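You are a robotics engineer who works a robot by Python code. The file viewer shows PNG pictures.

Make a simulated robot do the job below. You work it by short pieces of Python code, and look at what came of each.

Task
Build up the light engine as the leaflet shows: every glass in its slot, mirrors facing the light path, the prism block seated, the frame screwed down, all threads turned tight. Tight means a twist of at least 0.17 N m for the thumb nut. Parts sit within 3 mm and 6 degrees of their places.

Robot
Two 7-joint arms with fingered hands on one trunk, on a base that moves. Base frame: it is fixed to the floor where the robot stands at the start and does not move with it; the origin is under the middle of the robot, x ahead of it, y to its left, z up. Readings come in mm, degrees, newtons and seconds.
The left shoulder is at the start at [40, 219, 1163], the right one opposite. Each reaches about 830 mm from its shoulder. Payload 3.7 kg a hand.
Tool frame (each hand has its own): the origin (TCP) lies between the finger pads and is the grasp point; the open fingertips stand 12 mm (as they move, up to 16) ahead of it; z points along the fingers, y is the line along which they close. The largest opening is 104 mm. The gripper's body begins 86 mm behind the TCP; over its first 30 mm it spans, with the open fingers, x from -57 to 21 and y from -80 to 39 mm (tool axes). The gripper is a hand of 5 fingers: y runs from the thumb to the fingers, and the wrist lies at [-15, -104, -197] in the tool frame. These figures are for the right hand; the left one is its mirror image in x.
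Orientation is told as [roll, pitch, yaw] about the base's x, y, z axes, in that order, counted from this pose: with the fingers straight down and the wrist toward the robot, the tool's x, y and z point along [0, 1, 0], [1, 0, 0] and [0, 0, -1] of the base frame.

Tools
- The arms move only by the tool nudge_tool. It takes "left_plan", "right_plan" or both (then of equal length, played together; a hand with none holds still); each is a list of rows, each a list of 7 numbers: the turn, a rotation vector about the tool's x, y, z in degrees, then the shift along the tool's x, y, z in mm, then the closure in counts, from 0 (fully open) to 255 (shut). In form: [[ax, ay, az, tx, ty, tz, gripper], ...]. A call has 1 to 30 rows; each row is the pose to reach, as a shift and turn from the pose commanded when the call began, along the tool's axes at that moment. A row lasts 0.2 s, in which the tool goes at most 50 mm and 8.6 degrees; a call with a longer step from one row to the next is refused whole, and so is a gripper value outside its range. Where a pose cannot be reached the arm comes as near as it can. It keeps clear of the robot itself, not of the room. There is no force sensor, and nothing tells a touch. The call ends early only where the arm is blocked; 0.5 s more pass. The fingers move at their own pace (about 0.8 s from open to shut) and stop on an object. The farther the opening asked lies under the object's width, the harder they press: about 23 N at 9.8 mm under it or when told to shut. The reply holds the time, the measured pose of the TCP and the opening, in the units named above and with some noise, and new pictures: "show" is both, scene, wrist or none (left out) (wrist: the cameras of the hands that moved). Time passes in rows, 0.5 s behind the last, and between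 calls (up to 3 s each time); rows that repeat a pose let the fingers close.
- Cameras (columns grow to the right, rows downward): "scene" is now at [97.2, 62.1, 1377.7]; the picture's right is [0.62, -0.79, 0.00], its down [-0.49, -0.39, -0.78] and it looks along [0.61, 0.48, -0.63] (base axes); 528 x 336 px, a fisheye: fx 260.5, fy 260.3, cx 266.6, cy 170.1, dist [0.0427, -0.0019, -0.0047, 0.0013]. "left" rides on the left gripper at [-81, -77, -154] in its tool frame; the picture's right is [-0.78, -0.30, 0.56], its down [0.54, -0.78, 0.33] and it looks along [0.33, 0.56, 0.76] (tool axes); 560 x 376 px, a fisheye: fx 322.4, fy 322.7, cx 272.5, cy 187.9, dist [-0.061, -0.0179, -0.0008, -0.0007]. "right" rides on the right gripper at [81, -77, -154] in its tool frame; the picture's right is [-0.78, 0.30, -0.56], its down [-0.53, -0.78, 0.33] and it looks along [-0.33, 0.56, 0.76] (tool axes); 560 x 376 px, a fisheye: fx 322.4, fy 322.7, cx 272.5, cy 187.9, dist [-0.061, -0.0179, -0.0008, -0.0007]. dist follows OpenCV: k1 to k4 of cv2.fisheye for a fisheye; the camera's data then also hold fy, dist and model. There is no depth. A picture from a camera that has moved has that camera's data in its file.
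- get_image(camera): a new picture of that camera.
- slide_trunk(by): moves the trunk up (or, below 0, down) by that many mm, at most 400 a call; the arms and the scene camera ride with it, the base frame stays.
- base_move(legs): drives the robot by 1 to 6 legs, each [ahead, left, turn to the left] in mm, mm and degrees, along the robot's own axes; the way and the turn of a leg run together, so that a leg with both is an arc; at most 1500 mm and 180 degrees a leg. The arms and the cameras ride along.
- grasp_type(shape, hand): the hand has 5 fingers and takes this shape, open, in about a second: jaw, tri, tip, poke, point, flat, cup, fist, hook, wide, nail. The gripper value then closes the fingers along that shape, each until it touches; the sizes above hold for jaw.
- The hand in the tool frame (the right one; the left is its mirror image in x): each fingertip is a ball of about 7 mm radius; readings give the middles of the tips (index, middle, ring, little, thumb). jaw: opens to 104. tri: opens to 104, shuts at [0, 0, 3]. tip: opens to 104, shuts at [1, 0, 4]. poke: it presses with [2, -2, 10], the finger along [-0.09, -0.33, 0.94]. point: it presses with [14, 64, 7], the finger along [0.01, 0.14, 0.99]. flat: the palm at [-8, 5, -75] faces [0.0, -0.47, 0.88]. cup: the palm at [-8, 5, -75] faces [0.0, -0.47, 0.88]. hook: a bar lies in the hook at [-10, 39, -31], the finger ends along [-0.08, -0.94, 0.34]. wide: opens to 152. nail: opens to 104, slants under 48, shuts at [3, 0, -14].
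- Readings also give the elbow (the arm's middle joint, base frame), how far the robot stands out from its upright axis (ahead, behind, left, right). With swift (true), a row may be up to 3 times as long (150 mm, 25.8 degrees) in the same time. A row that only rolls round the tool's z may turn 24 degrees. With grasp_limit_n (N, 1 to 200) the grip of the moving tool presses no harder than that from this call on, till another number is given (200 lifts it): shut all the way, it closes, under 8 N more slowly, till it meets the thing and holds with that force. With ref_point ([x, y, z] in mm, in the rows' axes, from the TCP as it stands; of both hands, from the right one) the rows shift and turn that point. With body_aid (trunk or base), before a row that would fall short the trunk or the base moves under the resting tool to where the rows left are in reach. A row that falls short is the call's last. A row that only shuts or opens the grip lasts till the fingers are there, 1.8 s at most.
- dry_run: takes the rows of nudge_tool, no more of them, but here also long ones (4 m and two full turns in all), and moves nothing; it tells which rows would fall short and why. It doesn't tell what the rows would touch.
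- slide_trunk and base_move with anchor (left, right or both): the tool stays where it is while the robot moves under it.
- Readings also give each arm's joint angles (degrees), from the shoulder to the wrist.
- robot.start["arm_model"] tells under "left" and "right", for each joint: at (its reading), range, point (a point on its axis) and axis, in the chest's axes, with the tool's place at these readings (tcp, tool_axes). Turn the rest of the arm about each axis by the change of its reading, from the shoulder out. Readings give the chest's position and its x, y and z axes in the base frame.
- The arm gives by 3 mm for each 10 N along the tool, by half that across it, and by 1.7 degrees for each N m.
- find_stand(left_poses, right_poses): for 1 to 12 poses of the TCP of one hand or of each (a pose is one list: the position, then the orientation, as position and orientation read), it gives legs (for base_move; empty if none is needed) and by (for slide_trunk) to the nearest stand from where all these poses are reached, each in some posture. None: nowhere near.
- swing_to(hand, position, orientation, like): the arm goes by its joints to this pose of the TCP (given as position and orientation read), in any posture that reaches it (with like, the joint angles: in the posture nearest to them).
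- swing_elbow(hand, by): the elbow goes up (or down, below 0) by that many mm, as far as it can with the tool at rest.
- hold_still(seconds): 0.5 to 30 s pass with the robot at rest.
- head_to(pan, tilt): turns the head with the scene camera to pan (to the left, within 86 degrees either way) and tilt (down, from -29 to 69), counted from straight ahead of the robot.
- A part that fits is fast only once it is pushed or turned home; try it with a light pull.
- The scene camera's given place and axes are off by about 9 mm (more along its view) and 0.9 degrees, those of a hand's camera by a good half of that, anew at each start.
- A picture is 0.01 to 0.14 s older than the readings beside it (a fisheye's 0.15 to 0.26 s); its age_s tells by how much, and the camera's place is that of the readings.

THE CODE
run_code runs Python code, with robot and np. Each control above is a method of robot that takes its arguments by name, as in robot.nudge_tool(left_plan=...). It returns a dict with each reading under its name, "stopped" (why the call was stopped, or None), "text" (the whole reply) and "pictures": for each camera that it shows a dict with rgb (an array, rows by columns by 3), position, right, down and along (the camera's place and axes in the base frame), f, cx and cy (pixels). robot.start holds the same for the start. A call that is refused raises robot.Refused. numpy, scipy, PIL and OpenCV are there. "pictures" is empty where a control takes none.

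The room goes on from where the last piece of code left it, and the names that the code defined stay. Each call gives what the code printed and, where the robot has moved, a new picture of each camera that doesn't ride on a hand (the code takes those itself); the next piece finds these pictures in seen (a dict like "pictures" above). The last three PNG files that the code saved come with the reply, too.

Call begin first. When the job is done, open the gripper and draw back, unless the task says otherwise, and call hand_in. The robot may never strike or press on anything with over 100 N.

Request:
begin()

```text
The code runs in /workdir/runs/start0.
time: 0.0
left_position: [350.9, 448.3, 1140.5]
left_orientation: [0.0, 0.2, 0.0]
left_opening: 103.6
left_shape: jaw
left_fingertips: [[-6.8, 57.7, 2.6], [11.4, 59.1, 3.6], [27.9, 59.4, 0.0], [42.8, 56.8, -19.2], [-0.9, -59.0, 1.8]]
left_joint angles: [-11.9, 82.8, 56.0, 115.0, 88.5, -98.2, 19.1]
left_elbow: [44.9, 537.4, 1139.6]
right_position: [424.0, 45.5, 1151.7]
right_orientation: [0.0, 0.2, 0.0]
right_opening: 103.3
right_shape: jaw
right_fingertips: [[6.5, 57.5, 2.4], [-11.7, 59.4, 3.9], [-28.2, 59.3, -0.1], [-43.3, 56.9, -19.0], [-0.1, -59.1, 1.4]]
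right_joint angles: [112.8, 10.8, -78.0, 101.7, -102.0, 101.6, -91.7]
right_elbow: [329.3, -258.6, 1289.5]
trunk travel left (down, up): [-400.0, 71.0]
robot x, y, heading: [-1.6, 0.1, -0.1]
stands out: [500.0, 344.0, 601.0, 313.0]
chest position: [1.9, 4.3, 1161.9]
chest axes: [[1.0, 0.0, -0.0012], [0.0, 1.0, -0.0022], [0.0012, 0.0022, 1.0]]
head pan, tilt: [38.0, 38.6]
at 0 s; pictures: scene
```

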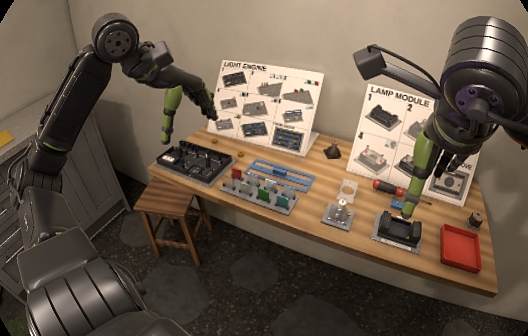

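```python
import json, cv2
from PIL import Image
s=robot.start
for k,v in s.items():
    if k not in('pictures','text'): print(k,v)
print({k:{a:b for a,b in v.items() if a!='rgb'} for k,v in s['pictures'].items()})
def save(p,name,sc=2,crop=None):
    im=Image.fromarray(p['rgb'] if isinstance(p,dict) else p)
    if crop: im=im.crop(crop)
    im=im.resize((int(im.width*sc),int(im.height*sc)),Image.BICUBIC); im.save(name)
for c in['scene','left','right']:
    r=robot.get_image(camera=c); save(r['pictures'][c],c+'.png',3 if c=='scene' else 2)
print(r.keys()); print(r['text'])
import time
```

```text
stopped None
time 0.0
left_position [350.9, 448.3, 1140.5]
left_orientation [0.0, 0.2, 0.0]
left_opening 103.6
left_shape jaw
left_fingertips [[-6.8, 57.7, 2.6], [11.4, 59.1, 3.6], [27.9, 59.4, 0.0], [42.8, 56.8, -19.2], [-0.9, -59.0, 1.8]]
left_joint angles [-11.9, 82.8, 56.0, 115.0, 88.5, -98.2, 19.1]
left_elbow [44.9, 537.4, 1139.6]
right_position [424.0, 45.5, 1151.7]
right_orientation [0.0, 0.2, 0.0]
right_opening 103.3
right_shape jaw
right_fingertips [[6.5, 57.5, 2.4], [-11.7, 59.4, 3.9], [-28.2, 59.3, -0.1], [-43.3, 56.9, -19.0], [-0.1, -59.1, 1.4]]
right_joint angles [112.8, 10.8, -78.0, 101.7, -102.0, 101.6, -91.7]
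right_elbow [329.3, -258.6, 1289.5]
trunk travel left (down, up) [-400.0, 71.0]
robot x, y, heading [-1.6, 0.1, -0.1]
stands out [500.0, 344.0, 601.0, 313.0]
chest position [1.9, 4.3, 1161.9]
chest axes [[1.0, 0.0, -0.0012], [0.0, 1.0, -0.0022], [0.0012, 0.0022, 1.0]]
head pan, tilt [38.0, 38.6]
arm_model {'left': {'at': [-11.85, 82.79, 55.96, 115.0, 88.54, -98.23, 19.08], 'range': [[-66.0, 170.0], [-23.0, 147.0], [-147.0, 147.0], [2.0, 144.0], [-164.0, 164.0], [-115.0, 115.0], [-172.0, 172.0]], 'point': [[38.6, 148.0, 1.0], [38.6, 216.6, 1.1], [36.1, 311.0, -10.4], [44.8, 533.4, -23.4], [112.1, 521.6, 43.7], [243.5, 456.6, 178.5], [276.6, 456.8, 134.7]], 'axis': [[0.0, -1.0, -0.0022], [0.9789, 0.0005, -0.2042], [0.0256, -0.9924, 0.1207], [0.6979, -0.0687, -0.7129], [-0.6595, 0.3265, -0.6771], [-0.2613, -0.9442, -0.2007], [-0.6031, -0.0026, 0.7977]], 'slides': [False, False, False, False, False, False, False], 'tcp': [348.2, 442.3, -18.6], 'tool_axes': [[0.0007, 1.0, 0.0038], [1.0, -0.0007, 0.0016], [0.0016, 0.0038, -1.0]]}, 'right': {'at': [112.84, 10.78, -78.0, 101.73, -101.99, 101.61, -91.68], 'range': [[-66.0, 170.0], [-23.0, 147.0], [-147.0, 147.0], [2.0, 144.0], [-164.0, 164.0], [-115.0, 115.0], [-172.0, 172.0]], 'point': [[38.6, -153.2, 0.3], [38.6, -221.7, 0.1], [124.7, -239.6, 36.5], [327.4, -262.1, 126.6], [336.2, -170.2, 152.2], [316.6, 24.6, 188.4], [349.8, 24.8, 144.5]], 'axis': [[0.0, -1.0, -0.0022], [0.3893, 0.002, -0.9211], [0.9049, -0.1878, 0.3821], [-0.4166, -0.2062, 0.8854], [-0.0983, 0.9784, 0.1816], [-0.7974, 0.0317, -0.6026], [0.6029, 0.003, -0.7978]], 'slides': [False, False, False, False, False, False, False], 'tcp': [421.4, 40.4, -8.7], 'tool_axes': [[0.0002, 1.0, 0.0038], [1.0, -0.0002, 0.0014], [0.0014, 0.0038, -1.0]]}}
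{'scene': {'position': array([  97.2,   62.1, 1377.7]), 'right': array([ 0.6161, -0.7877,  0.001 ]), 'down': array([-0.4927, -0.3864, -0.7797]), 'along': array([ 0.6145,  0.4799, -0.6261]), 'f': 260.5, 'cx': 266.6, 'cy': 170.1, 'fy': 260.3, 'dist': array([ 0.0427, -0.0019, -0.0047,  0.0013]), 'model': 'fisheye', 'age_s': 0.195}, 'right': {'position': array([ 346.6,  127.8, 1306.7]), 'right': array([ 0.2978, -0.7747,  0.5579]), 'down': array([-0.7756, -0.5371, -0.3318]), 'along': array([ 0.5566, -0.3338, -0.7607]), 'f': 322.4, 'cx': 272.5, 'cy': 187.9, 'fy': 322.7, 'dist': array([-0.061 , -0.0179, -0.0008, -0.0007]), 'model': 'fisheye', 'age_s': 0.194}, 'left': {'position': array([ 275.2,  367.1, 1294.9]), 'right': array([-0.295 , -0.7762, -0.5572]), 'down': array([-0.7767,  0.5345, -0.3334]), 'along': array([ 0.5566,  0.3344, -0.7604]), 'f': 322.4, 'cx': 272.5, 'cy': 187.9, 'fy': 322.7, 'dist': array([-0.061 , -0.0179, -0.0008, -0.0007]), 'model': 'fisheye', 'age_s': 0.237}}
dict_keys(['stopped', 'text', 'taken', 'pictures'])
taken
at 0 s; pictures: scene.png, left.png, right.png
```

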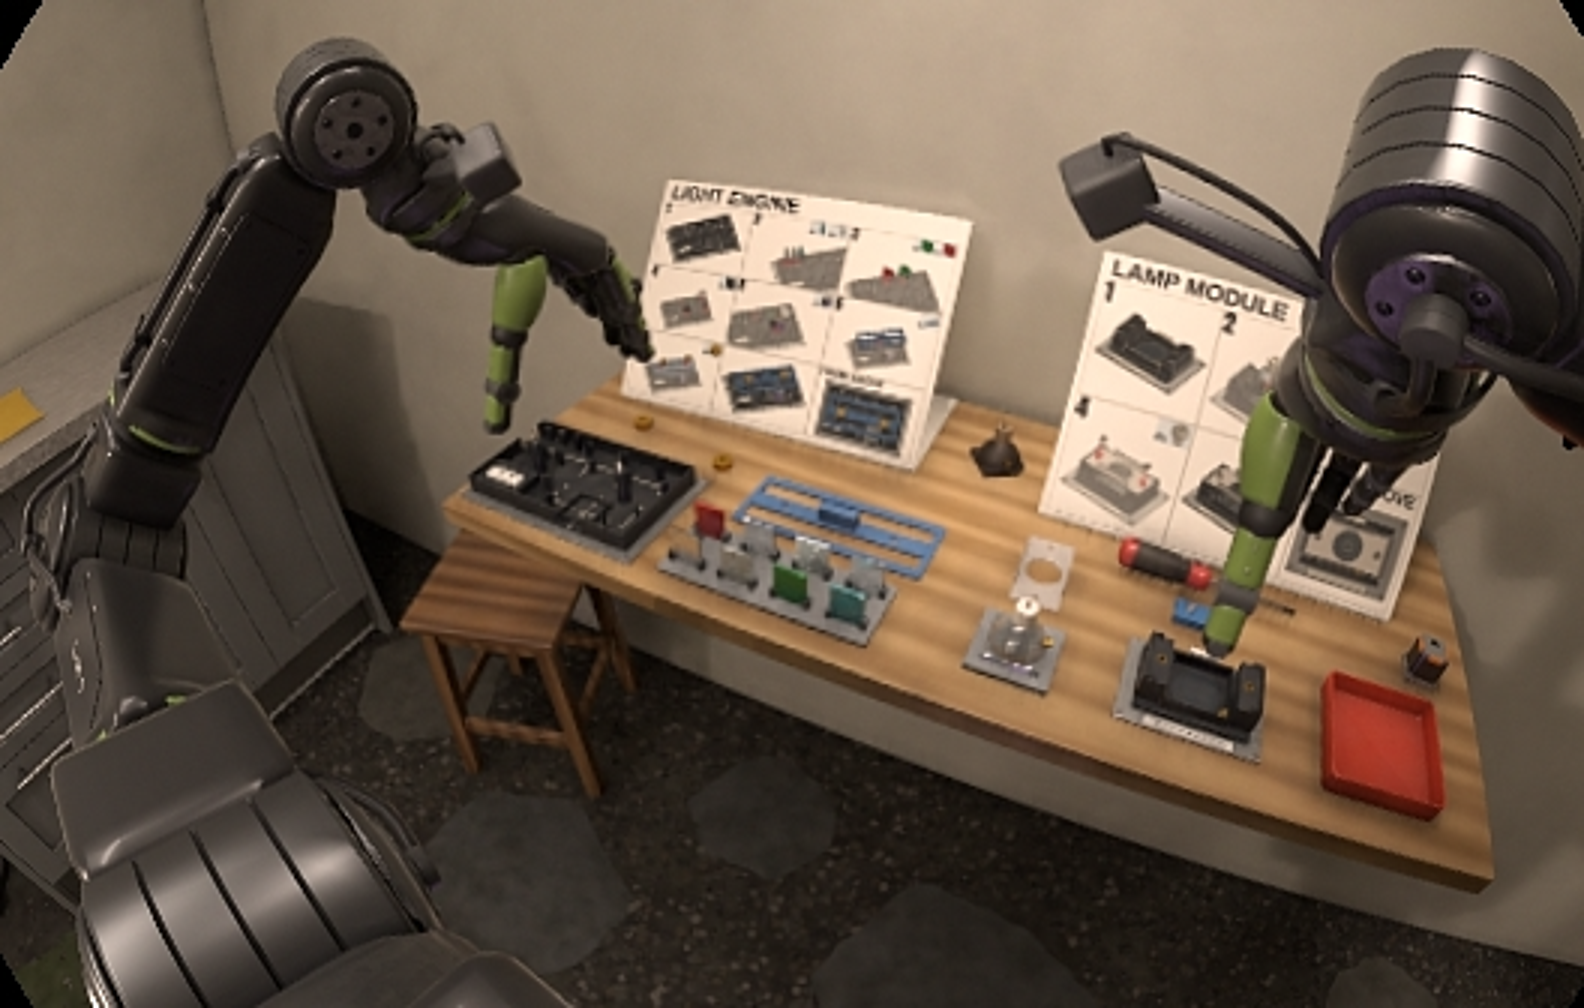

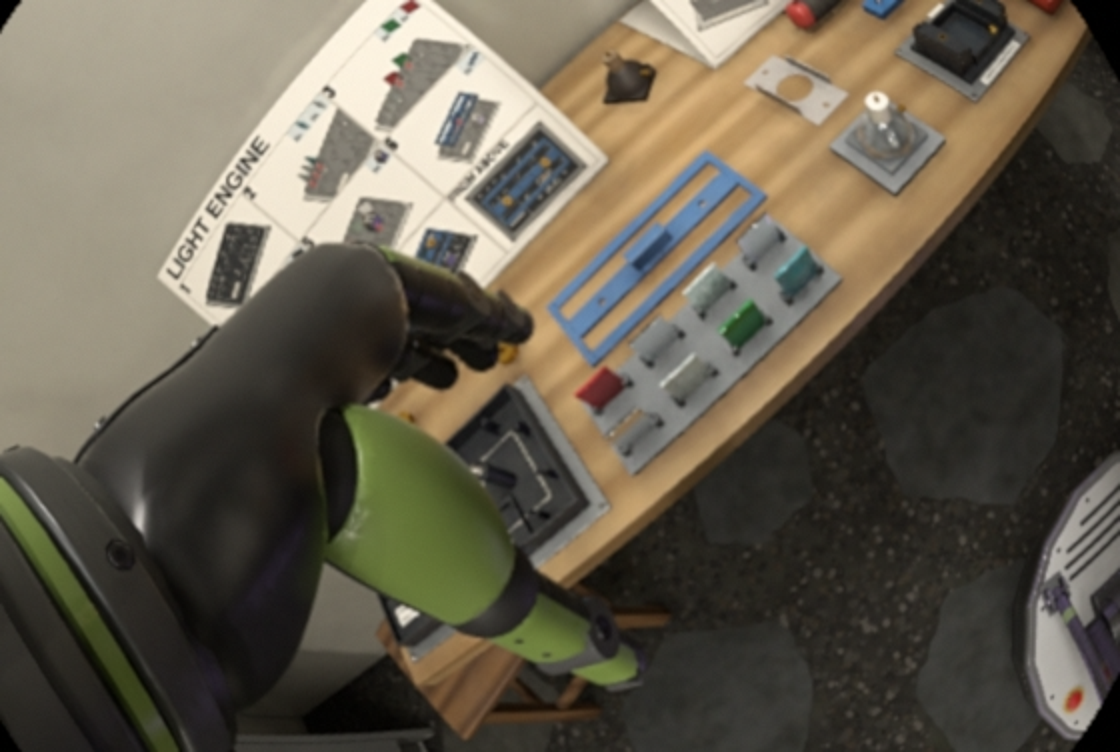

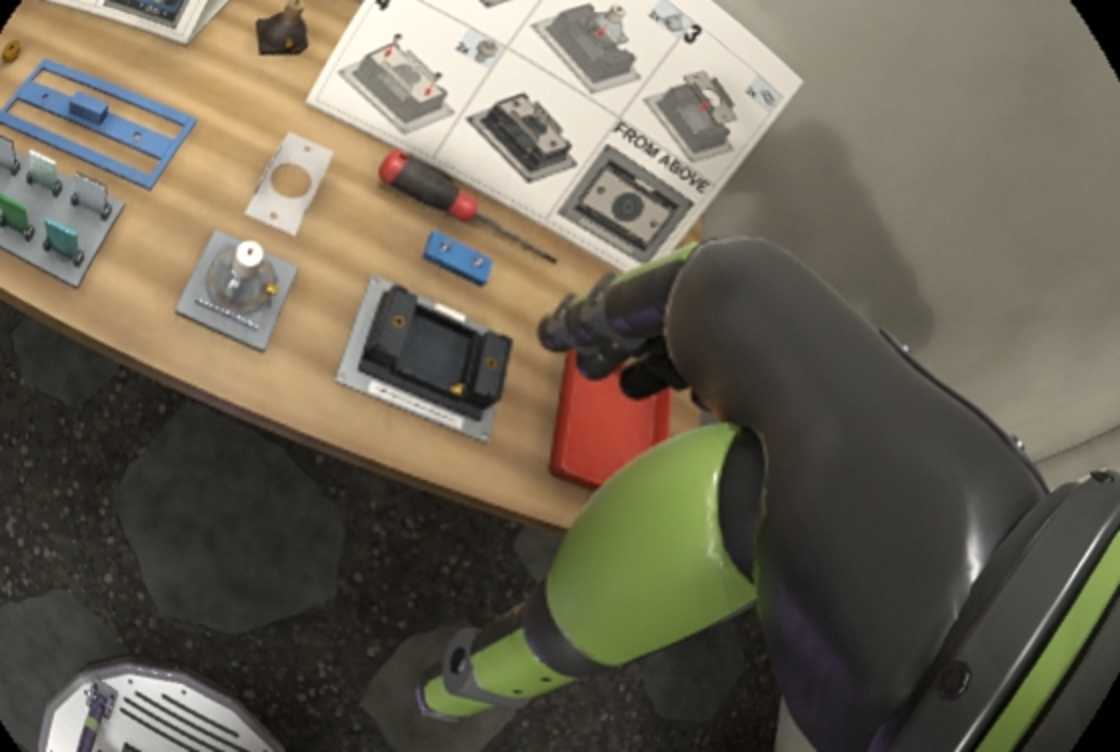

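```python
from scipy.spatial.transform import Rotation as Rot
from PIL import ImageDraw
np.set_printoptions(precision=1,suppress=True,linewidth=200)
R0=np.array([[0,1,0],[1,0,0],[0,0,-1.]]).T
def o2R(o): return Rot.from_euler('xyz',o,degrees=True).as_matrix()@R0
def R2o(R): return Rot.from_matrix(R@R0.T).as_euler('xyz',degrees=True)
def camR(p): return np.array([p['right'],p['down'],p['along']]).T
def ray(p,uv):
    uv=np.asarray(uv,float)
    x=(uv[...,0]-p['cx'])/p['f']; y=(uv[...,1]-p['cy'])/p['fy']
    rd=np.hypot(x,y)+1e-12; k=p['dist']; th=rd.copy()
    for i in range(10):
        t2=th*th
        th=th-(th*(1+k[0]*t2+k[1]*t2**2+k[2]*t2**3+k[3]*t2**4)-rd)/(1+3*k[0]*t2+5*k[1]*t2**2+7*k[2]*t2**3+9*k[3]*t2**4)
    d=np.stack([np.sin(th)*x/rd,np.sin(th)*y/rd,np.cos(th)],-1)
    return d@camR(p).T
def proj(p,X):
    c=(np.asarray(X,float)-p['position'])@camR(p)
    r=np.hypot(c[...,0],c[...,1])+1e-12; th=np.arctan2(r,c[...,2]); k=p['dist']; t2=th*th
    rd=th*(1+k[0]*t2+k[1]*t2**2+k[2]*t2**3+k[3]*t2**4)
    return np.stack([p['cx']+p['f']*rd*c[...,0]/r,p['cy']+p['fy']*rd*c[...,1]/r],-1)
def onz(p,uv,z):
    d=ray(p,uv); t=(z-p['position'][2])/d[...,2]
    return p['position']+d*t[...,None]
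def tri(obs):
    A=np.zeros((3,3));b=np.zeros(3)
    for p,uv in obs:
        d=ray(p,uv);M=np.eye(3)-np.outer(d,d);A+=M;b+=M@p['position']
    X=np.linalg.solve(A,b)
    return X,np.array([np.linalg.norm(proj(p,X)-uv) for p,uv in obs])
P0={c:robot.get_image(camera=c)['pictures'][c] for c in['scene','left','right']}
S,L,Rr=P0['scene'],P0['left'],P0['right']
a=lambda *x:np.array(x,float)
print('frame far right',tri([(S,a(945,530)/3),(L,a(708,152)/2),(Rr,a(197,120)/2)]))
print('frame near right',tri([(S,a(918,579)/3),(L,a(767,195)/2),(Rr,a(150,189)/2)]))
print('frame far left',tri([(S,a(768,477)/3),(L,a(549,308)/2),(Rr,a(44,60)/2)]))
print('rack near right',tri([(S,a(866,644)/3),(L,a(842,278)/2),(Rr,a(78,286)/2)]))
print('lamp base',tri([(S,a(1046,691)/3),(L,a(895,194)/2),(Rr,a(264,350)/2)]))
```

```text
frame far right (array([682. , 326.1, 864.6]), array([3.4, 4.8, 2.6]))
frame near right (array([600.7, 309.8, 864.7]), array([3.5, 6.3, 2.9]))
frame far left (array([634.7, 525.1, 870. ]), array([3.2, 4.9, 1.7]))
rack near right (array([498.6, 302.6, 864.3]), array([3.2, 6.1, 3.6]))
lamp base (array([613.8, 165.4, 749.1]), array([6. , 6.2, 9.9]))
at 0 s; pictures: none, as the robot has not moved
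```

```python
def ortho(p,x0,x1,y0,y1,z,res=1.0,grid=50,name=None):
    xs=np.arange(x1,x0,-res); ys=np.arange(y1,y0,-res)
    Y,X=np.meshgrid(ys,xs); uv=proj(p,np.stack([X,Y,np.full_like(X,z)],-1)).astype(np.float32)
    im=Image.fromarray(cv2.remap(p['rgb'],uv[...,0],uv[...,1],cv2.INTER_CUBIC))
    if grid:
        d=ImageDraw.Draw(im)
        for x in np.arange(np.ceil(x0/grid)*grid,x1,grid):
            r=(x1-x)/res; d.line([(0,r),(12,r)],fill=(0,255,0)); d.text((14,r-5),str(int(x)),fill=(0,255,0))
            for y in np.arange(np.ceil(y0/grid)*grid,y1,grid):
                c=(y1-y)/res; d.line([(c-2,r),(c+2,r)],fill=(0,255,0)); d.line([(c,r-2),(c,r+2)],fill=(0,255,0))
        for y in np.arange(np.ceil(y0/grid)*grid,y1,grid):
            c=(y1-y)/res; d.line([(c,0),(c,12)],fill=(0,255,0)); d.text((c-8,14),str(int(y)),fill=(0,255,0))
    if name: im.save(name)
    return im
ortho(S,300,950,-350,950,862,1.0,name='o1.png')
ortho(L,300,950,-350,950,862,1.0,name='o2.png')
ortho(S,-500,1200,-700,1600,0,2.0,grid=100,name='o3.png')
```

```text
at 0 s; pictures: o1.png, o2.png, o3.png
```

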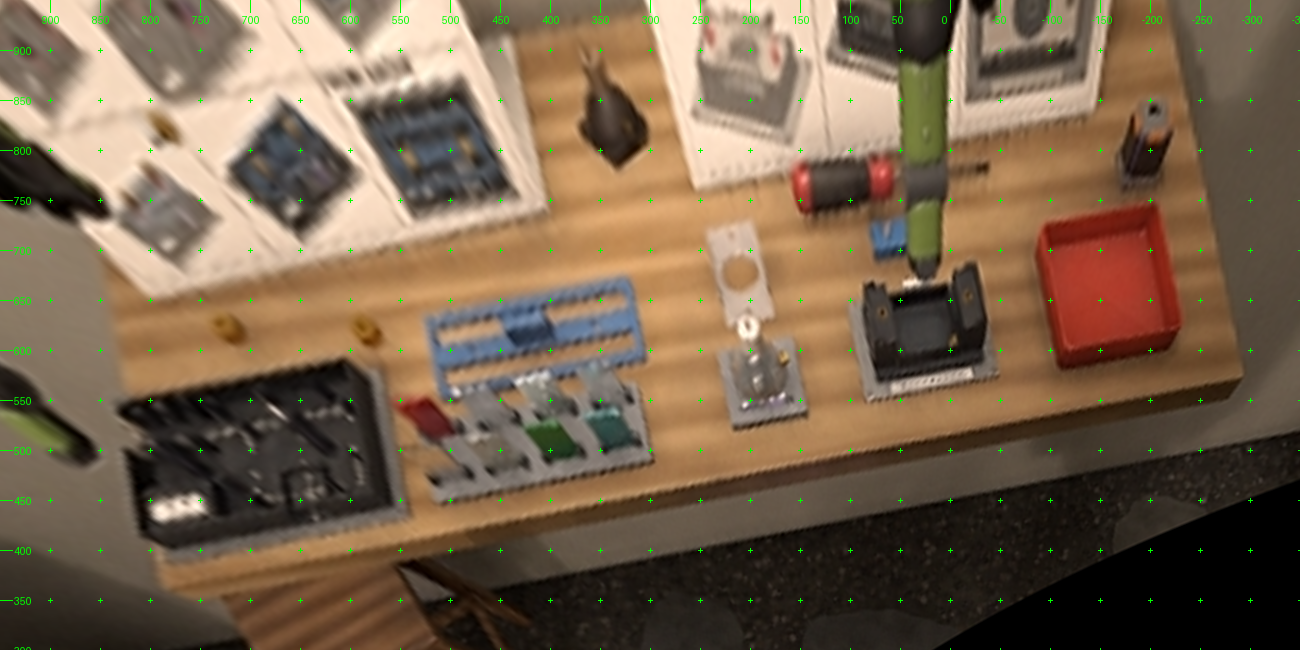

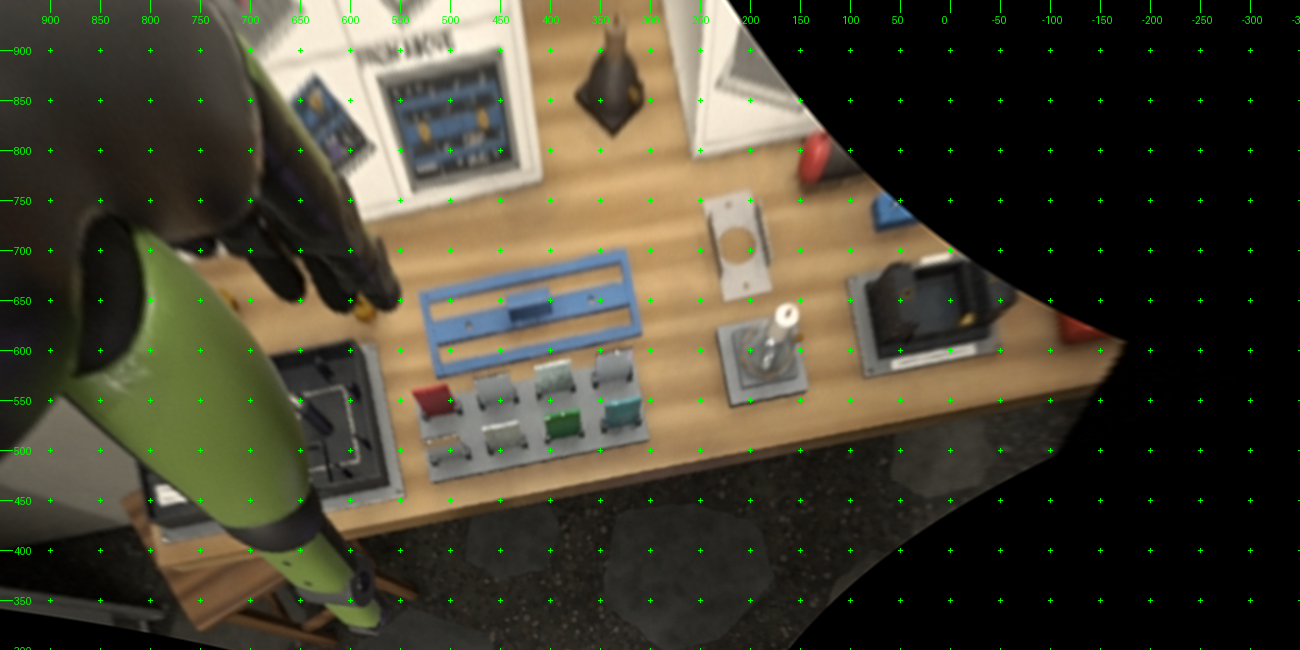

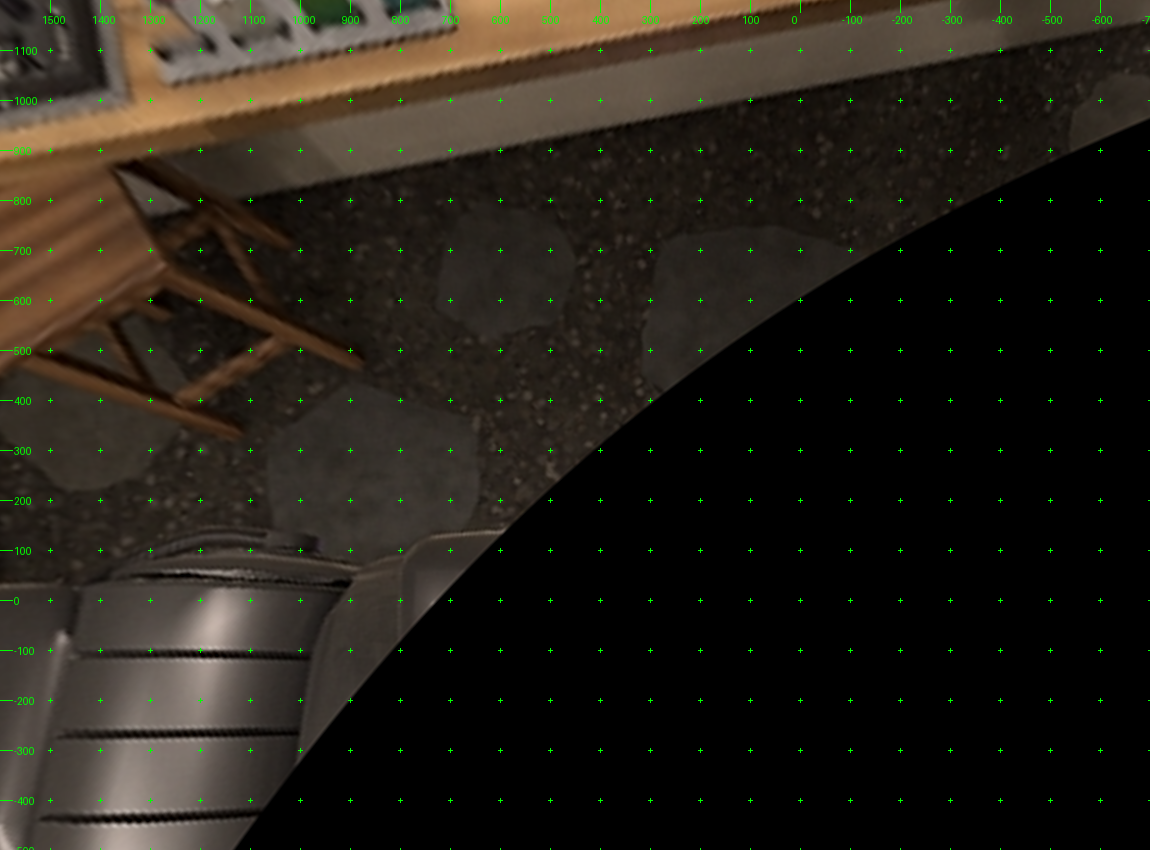

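```python
r=robot.head_to(pan=86,tilt=45); A=r['pictures']['scene']; save(A,'a.png',2)
ortho(A,-900,900,-300,1700,0,2.0,grid=100,name='o3.png')
r=robot.head_to(pan=0,tilt=65); save(r['pictures']['scene'],'b.png',2)
print(r['text'])
```

```text
time: 3.6
left_position: [351.0, 448.2, 1140.8]
left_orientation: [-0.1, 0.2, 0.0]
left_opening: 103.6
left_shape: jaw
left_fingertips: [[-6.8, 57.7, 2.6], [11.4, 59.1, 3.6], [27.9, 59.4, 0.0], [42.8, 56.8, -19.2], [-0.9, -59.0, 1.8]]
left_joint angles: [-11.8, 82.9, 55.9, 114.9, 88.6, -98.2, 19.1]
left_elbow: [45.8, 536.0, 1136.0]
right_position: [424.0, 45.4, 1151.7]
right_orientation: [-0.1, 0.2, 0.0]
right_opening: 103.3
right_shape: jaw
right_fingertips: [[6.5, 57.5, 2.4], [-11.7, 59.4, 3.9], [-28.2, 59.3, -0.1], [-43.3, 56.9, -19.0], [-0.1, -59.1, 1.4]]
right_joint angles: [112.8, 10.7, -78.0, 101.7, -102.0, 101.6, -91.7]
right_elbow: [329.3, -258.6, 1289.5]
trunk travel left (down, up): [-400.0, 71.0]
robot x, y, heading: [-1.6, 0.1, -0.1]
stands out: [500.0, 344.0, 601.0, 312.0]
chest position: [1.9, 4.3, 1161.9]
chest axes: [[1.0, 0.0, -0.0012], [0.0, 1.0, -0.0022], [0.0012, 0.0022, 1.0]]
head pan, tilt: [0.0, 65.0]
at 4 s; pictures: scene, a.png, o3.png, b.png
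```

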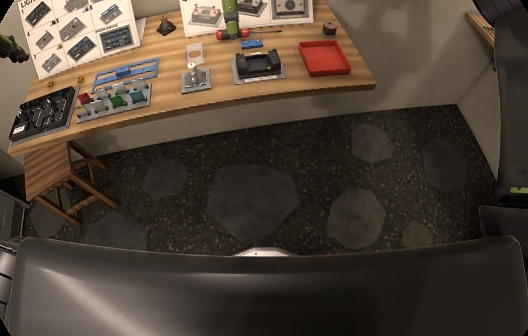

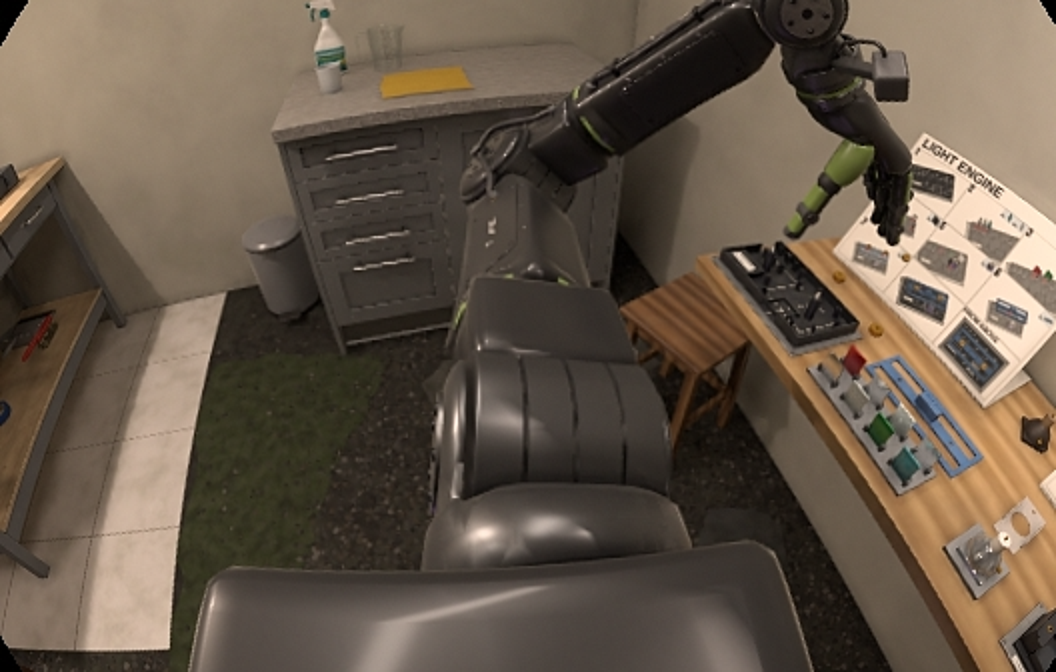

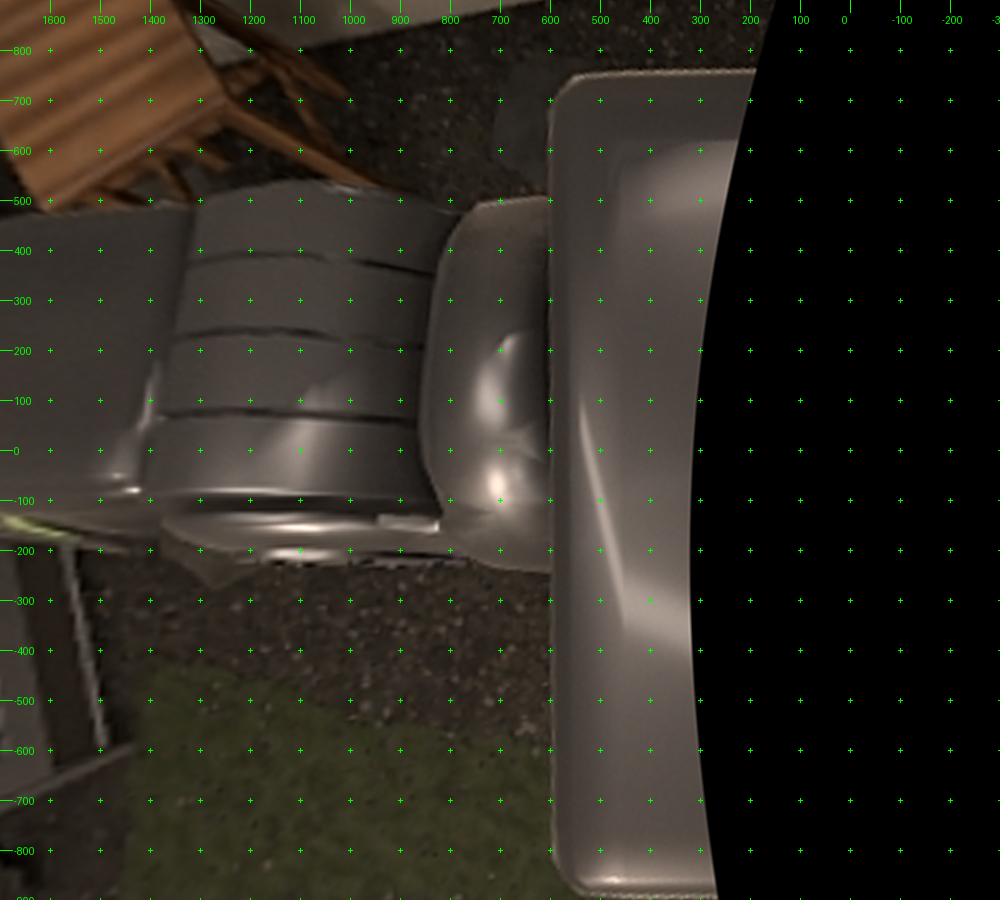

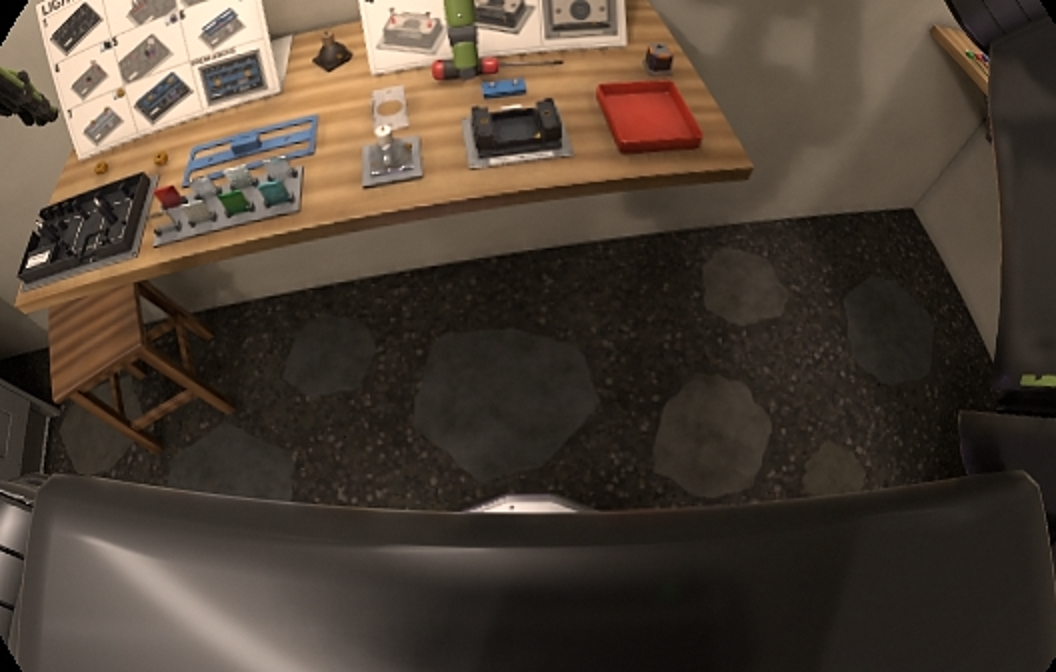

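```python
r=robot.head_to(pan=0,tilt=45)
r=robot.base_move(legs=[[0,240,5],[55,235,5.2]])
print(r['text'])
r=robot.slide_trunk(by=60)
print(r['text'])
save(robot.get_image(camera='scene')['pictures']['scene'],'a.png',3)
```

```text
time: 8.2
left_position: [278.6, 984.1, 1140.0]
left_orientation: [-0.2, 0.1, 10.3]
left_opening: 103.6
left_shape: jaw
left_fingertips: [[-6.8, 57.7, 2.6], [11.4, 59.1, 3.6], [27.9, 59.4, 0.0], [42.8, 56.8, -19.2], [-0.9, -59.0, 1.8]]
left_joint angles: [-11.8, 83.2, 56.0, 115.4, 88.9, -98.3, 19.8]
left_elbow: [-38.5, 1015.8, 1138.2]
right_position: [421.4, 602.2, 1150.6]
right_orientation: [-0.2, 0.0, 10.3]
right_opening: 103.3
right_shape: jaw
right_fingertips: [[6.5, 57.5, 2.4], [-11.7, 59.4, 3.9], [-28.2, 59.3, -0.1], [-43.3, 56.9, -19.0], [-0.1, -59.1, 1.4]]
right_joint angles: [112.8, 11.3, -77.9, 102.3, -101.8, 101.7, -91.7]
right_elbow: [384.2, 282.2, 1287.6]
trunk travel left (down, up): [-400.0, 71.0]
robot x, y, heading: [10.9, 479.7, 10.6]
stands out: [501.0, 343.0, 606.0, 311.0]
chest position: [14.6, 487.9, 1162.8]
chest axes: [[0.9839, 0.1787, -0.0021], [-0.1787, 0.9839, -0.0062], [0.0009, 0.0065, 1.0]]
head pan, tilt: [0.0, 44.9]
time: 9.5
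left_position: [277.5, 984.2, 1199.9]
left_orientation: [-0.1, 0.2, 10.2]
left_opening: 103.6
left_shape: jaw
left_fingertips: [[-6.8, 57.7, 2.6], [11.4, 59.1, 3.6], [27.9, 59.4, 0.0], [42.8, 56.8, -19.2], [-0.9, -59.0, 1.8]]
left_joint angles: [-12.5, 83.0, 56.8, 114.9, 88.8, -98.4, 19.1]
left_elbow: [-35.9, 1014.0, 1197.3]
right_position: [422.7, 601.7, 1211.0]
right_orientation: [-0.1, 0.0, 10.3]
right_opening: 103.3
right_shape: jaw
right_fingertips: [[6.5, 57.5, 2.4], [-11.7, 59.4, 3.9], [-28.2, 59.3, -0.1], [-43.3, 56.9, -19.0], [-0.1, -59.1, 1.4]]
right_joint angles: [113.1, 10.7, -78.1, 101.6, -101.8, 101.6, -91.7]
right_elbow: [381.9, 285.4, 1347.6]
trunk travel left (down, up): [-460.0, 11.0]
robot x, y, heading: [10.9, 479.6, 10.6]
stands out: [501.0, 299.0, 602.0, 311.0]
chest position: [15.3, 484.5, 1220.4]
chest axes: [[0.9839, 0.1787, -0.0018], [-0.1787, 0.9839, -0.0025], [0.0013, 0.0028, 1.0]]
head pan, tilt: [0.0, 44.9]
at 10 s; pictures: scene, a.png
```

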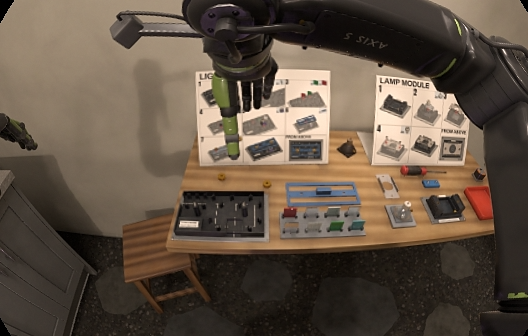

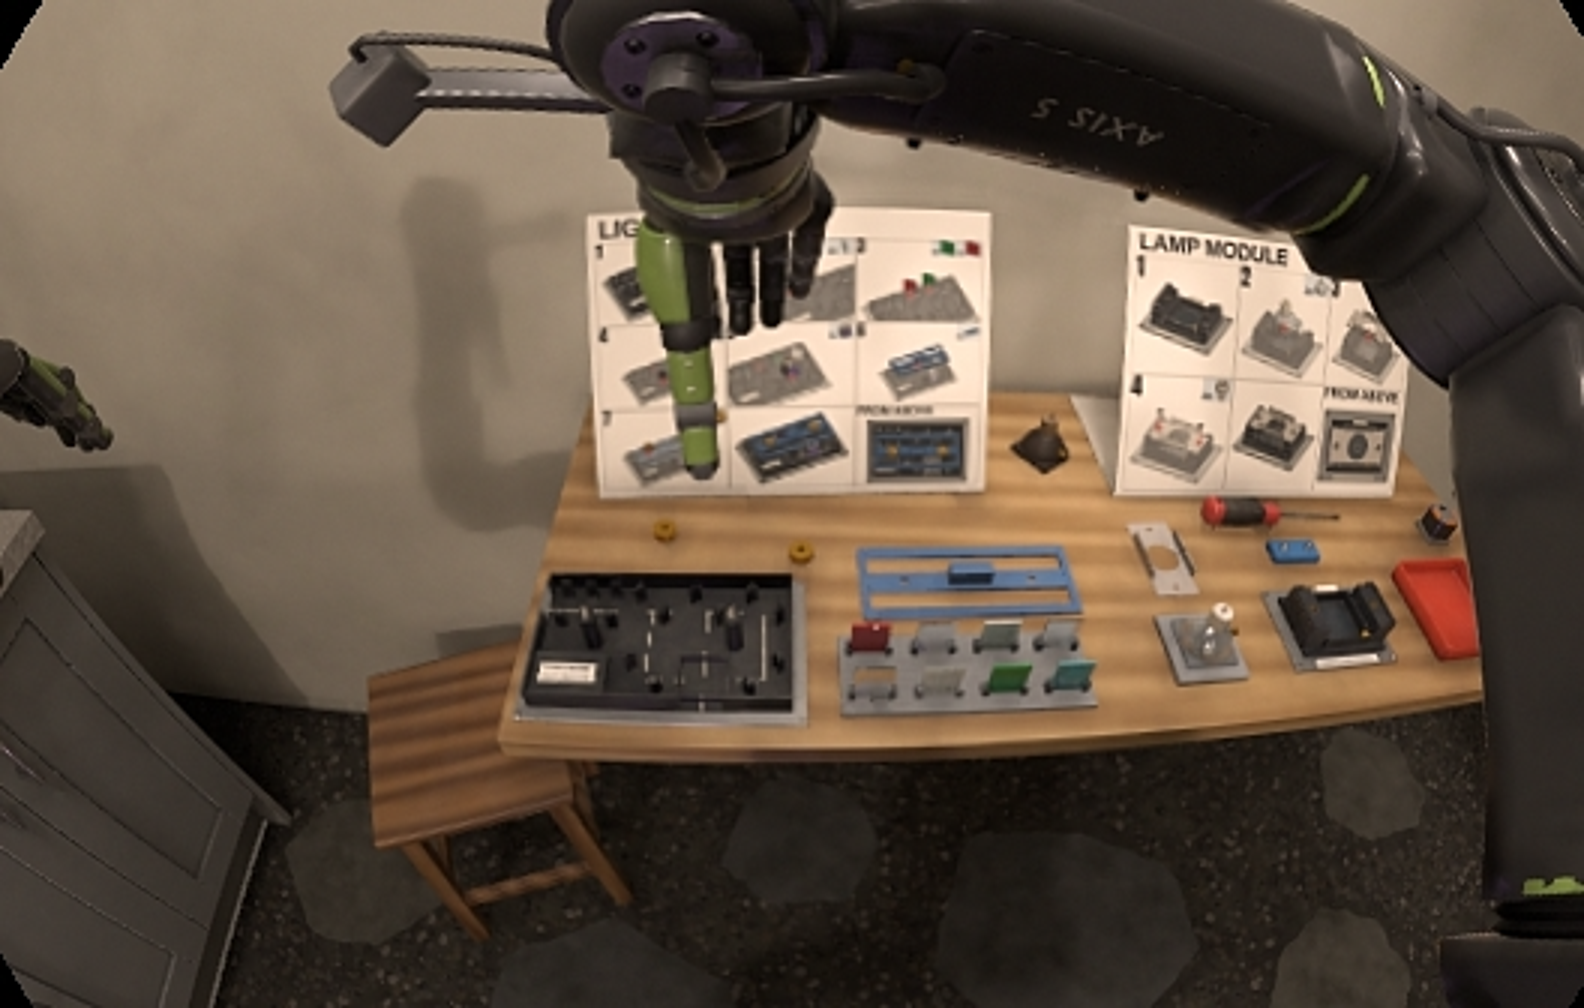

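```python
TH=np.radians(10.2)
RW=Rot.from_euler('z',TH).as_matrix()   # work->base
def W2B(p): return np.asarray(p,float)@RW.T
def B2W(p): return np.asarray(p,float)@RW
def wp(p):
    q=dict(p)
    for k in('position','right','down','along'): q[k]=B2W(p[k])
    return q
last={}
def upd(r):
    global last
    if 'left_position' in r: last=r
    return r
def meas(h,r=None):
    r=r or last
    return B2W(r[h+'_position']),RW.T@o2R(r[h+'_orientation'])
def cam(c):
    p=wp(robot.get_image(camera=c)['pictures'][c]); return p
upd(r)
S1=cam('scene'); Sw=wp(S); Lw=wp(L); Rw=wp(Rr)
for n,u1,u0 in [('TL',(586,214),(667,180)),('TR',(991,211),(972,222)),('BR',(985,492),(915,469)),('BL',(600,498),(620,393)),('nut1',(665,529),(644,421)),('nut2',(801,551),(722,460)),('dark',(1050,418),(1003,428)),('tableNL',(500,740),(443,507)),('hNR',(806,724),(627,566))]:
    print(n,tri([(S1,a(*u1)/3),(Sw,a(*u0)/3)]))
print(meas('right'),meas('left'),B2W(last['chest position']))
```

```text
TL (array([ 955.8,  694.3, 1106.9]), array([0.8, 0.6]))
TR (array([ 970.9,  275.4, 1105.1]), array([0.4, 0.3]))
BR (array([821.9, 269.7, 845.5]), array([0.6, 0.5]))
BL (array([803.5, 689.2, 848.3]), array([0.4, 0.3]))
nut1 (array([755.9, 611.2, 851.2]), array([0.2, 0.2]))
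nut2 (array([724.1, 472.1, 854.6]), array([0.1, 0.1]))
dark (array([894.5, 187.9, 890.3]), array([0.3, 0.3]))
tableNL (array([512.2, 732.9, 838.2]), array([0.9, 0.6]))
hNR (array([536. , 468.2, 842.7]), array([0.8, 0.6]))
(array([ 522.6,  517.3, 1211. ]), array([[-0.,  1.,  0.],
       [ 1.,  0., -0.],
       [-0.,  0., -1.]])) (array([ 447.4,  919.5, 1199.9]), array([[-0.,  1., -0.],
       [ 1.,  0., -0.],
       [-0., -0., -1.]])) [ 100.9  474.1 1220.4]
at 10 s; pictures: none, as the robot has not moved
```

```python
grip={'left':0,'right':0}
cmd={h:meas(h) for h in('left','right')}
def Ro(r,p,y): return o2R([r,p,y])
def rows_for(h,wps,smm=40,sdeg=7,frm=None):
    # wps: list of (p,R,g) absolute in work frame
    p0,Rc=frm or cmd[h]; out=[]; pa,Ra,ga=p0,Rc,grip[h]
    for p,R,g in wps:
        p=np.asarray(p,float); g=ga if g is None else g
        rv=Rot.from_matrix(Ra.T@R).as_rotvec()
        n=int(max(1,np.ceil(np.linalg.norm(p-pa)/smm-1e-6),np.ceil(np.degrees(np.linalg.norm(rv))/sdeg-1e-6)))
        for i in range(1,n+1):
            t=i/n; out.append((pa+(p-pa)*t,Ra@Rot.from_rotvec(rv*t).as_matrix(),ga+(g-ga)*t))
        pa,Ra,ga=p,R,g
    return out
def rel(frm,rows):
    p0,Rc=frm
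    return [[*map(float,Rot.from_matrix(Rc.T@R).as_rotvec(degrees=True)),*map(float,Rc.T@(p-p0)),int(round(g))] for p,R,g in rows]
def err(h):
    p,R=meas(h); pc,Rc=cmd[h]
    return p-pc,Rot.from_matrix(R@Rc.T).as_rotvec(degrees=True)
def play(h,rows,v=True,**kw):
    for i in range(0,len(rows),30):
        ch=rows[i:i+30]
        r=upd(robot.nudge_tool(**{h+'_plan':rel(cmd[h],ch)},**kw))
        cmd[h]=(ch[-1][0].copy(),ch[-1][1].copy()); grip[h]=ch[-1][2]
        e=err(h)
        if r['stopped'] or np.linalg.norm(e[0])>12 or np.linalg.norm(e[1])>6:
            print('!! STOP',r['stopped'],e, r['text'][:300] if not r['stopped'] else ''); cmd[h]=meas(h); st(h); return False
    if v: st(h)
    return True
def st(h):
    p,R=meas(h); e=err(h)
    print(h,'p',p,'o',R2o(R),'err',e[0],e[1],'open',last[h+'_opening'],'q',np.array(last[h+'_joint angles']).round().astype(int),'t',last['time'])
def go(h,p=None,R=None,g=None,smm=40,sdeg=7,v=True,**kw):
    p=cmd[h][0] if p is None else p; R=cmd[h][1] if R is None else R
    return play(h,rows_for(h,[(p,R,g)],smm,sdeg),v,**kw)
def dry(h,wps):
    rows=rows_for(h,[(w[0],w[1],None) for w in wps],1e4,170)
    r=robot.dry_run(**{h+'_plan':rel(cmd[h],rows)}); return r['text']
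CAMP={'right':a(81,-77,-154),'left':a(-81,-77,-154)}
def camtool(h):
    p=cam(h); pt,Rt=meas(h)
    return Rt.T@(p['position']-pt),Rt.T@camR(p)
CT={h:camtool(h) for h in('left','right')}
print(CT)
def vcam(h,p,R):
    q=dict(Rw); q['position']=p+R@CT[h][0]; M=R@CT[h][1]; q['right'],q['down'],q['along']=M.T; return q
def viewpose(h,T,dist,R,uv):
    q=vcam(h,np.zeros(3),R); d=ray(q,a(*uv)); C=np.asarray(T,float)-d*dist
    return C-R@CT[h][0]
BL=a(805,689,847);BR=a(820,270,847);TL=a(956,693,1106)
ex=(BR-BL)/np.linalg.norm(BR-BL); ey=TL-BL; ey-=ex*(ey@ex); ey/=np.linalg.norm(ey); en=np.cross(ex,ey)
print(ex,ey,en)
HB=np.array([[x,y,z] for x in(-58,24) for y in(-68,74) for z in(-129,11)])
def clr(p,R):
    X=p+HB@R.T; return ((X-BL)@en).min(),X[:,2].min()
R=Ro(0,-25,5); T=BL+ex*210+ey*150
p=viewpose('right',T,330,R,(190,150)); print(p,clr(p,R),ray(vcam('right',p,R),a(190,150)))
print(dry('right',[(p,R)]))
```

```text
{'left': (array([ -81.5,  -75.3, -155. ]), array([[-0.8,  0.5,  0.3],
       [-0.3, -0.8,  0.6],
       [ 0.6,  0.3,  0.8]])), 'right': (array([  82.6,  -78.7, -154.1]), array([[-0.8, -0.5, -0.3],
       [ 0.3, -0.8,  0.6],
       [-0.6,  0.3,  0.8]]))}
[ 0. -1.  0.] [0.5 0.  0.9] [-0.9 -0.   0.5]
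[ 750.5  407.5 1043.7] (np.float64(101.09219134192105), np.float64(1004.9903066277092)) [ 0.9  0.  -0.5]
every row is in reach
right fingertips at the last pose, as now bent (base frame): [[715.0, 551.0, 1067.0], [721.0, 535.0, 1067.0], [724.0, 518.0, 1070.0], [718.0, 501.0, 1087.0], [614.0, 518.0, 1019.0]]
at 10 s; pictures: scene
```

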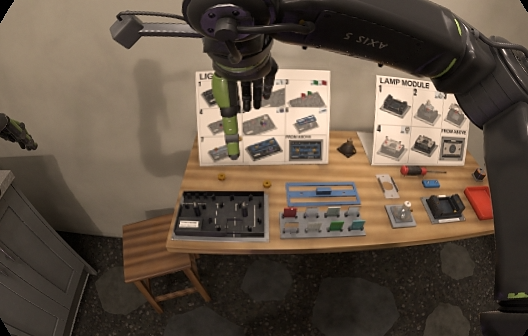

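```python
go('right',p,R)
def shot(h,settle=0.5):
    if settle: upd(robot.hold_still(seconds=settle))
    q=cam(h); q['tool']=meas(h) if h!='scene' else None; q['h']=h; q['ft']=last.get(h+'_fingertips'); LOG.append(q); return q
LOG=[]
def rect(p,u0,u1,v0,v1,res=0.3,name=None):
    us=np.arange(u0,u1,res); vs=np.arange(v1,v0,-res); U,V=np.meshgrid(us,vs)
    uv=proj(p,BL+U[...,None]*ex+V[...,None]*ey).astype(np.float32)
    im=Image.fromarray(cv2.remap(p['rgb'],uv[...,0],uv[...,1],cv2.INTER_LANCZOS4))
    if name: im.save(name)
    return im
q=shot('right'); save(q,'a.png',2); rect(q,-20,440,-20,320,0.33,'b.png')
```

```text
right p [ 748.5  403.9 1042.9] o [ -0.3 -24.8   5.1] err [-2.1 -3.5 -0.8] [-0.3  0.2 -0. ] open 103.6 q [  92   28 -101   92 -151   59  -96] t 12.3
at 13 s; pictures: scene, a.png, b.png
```

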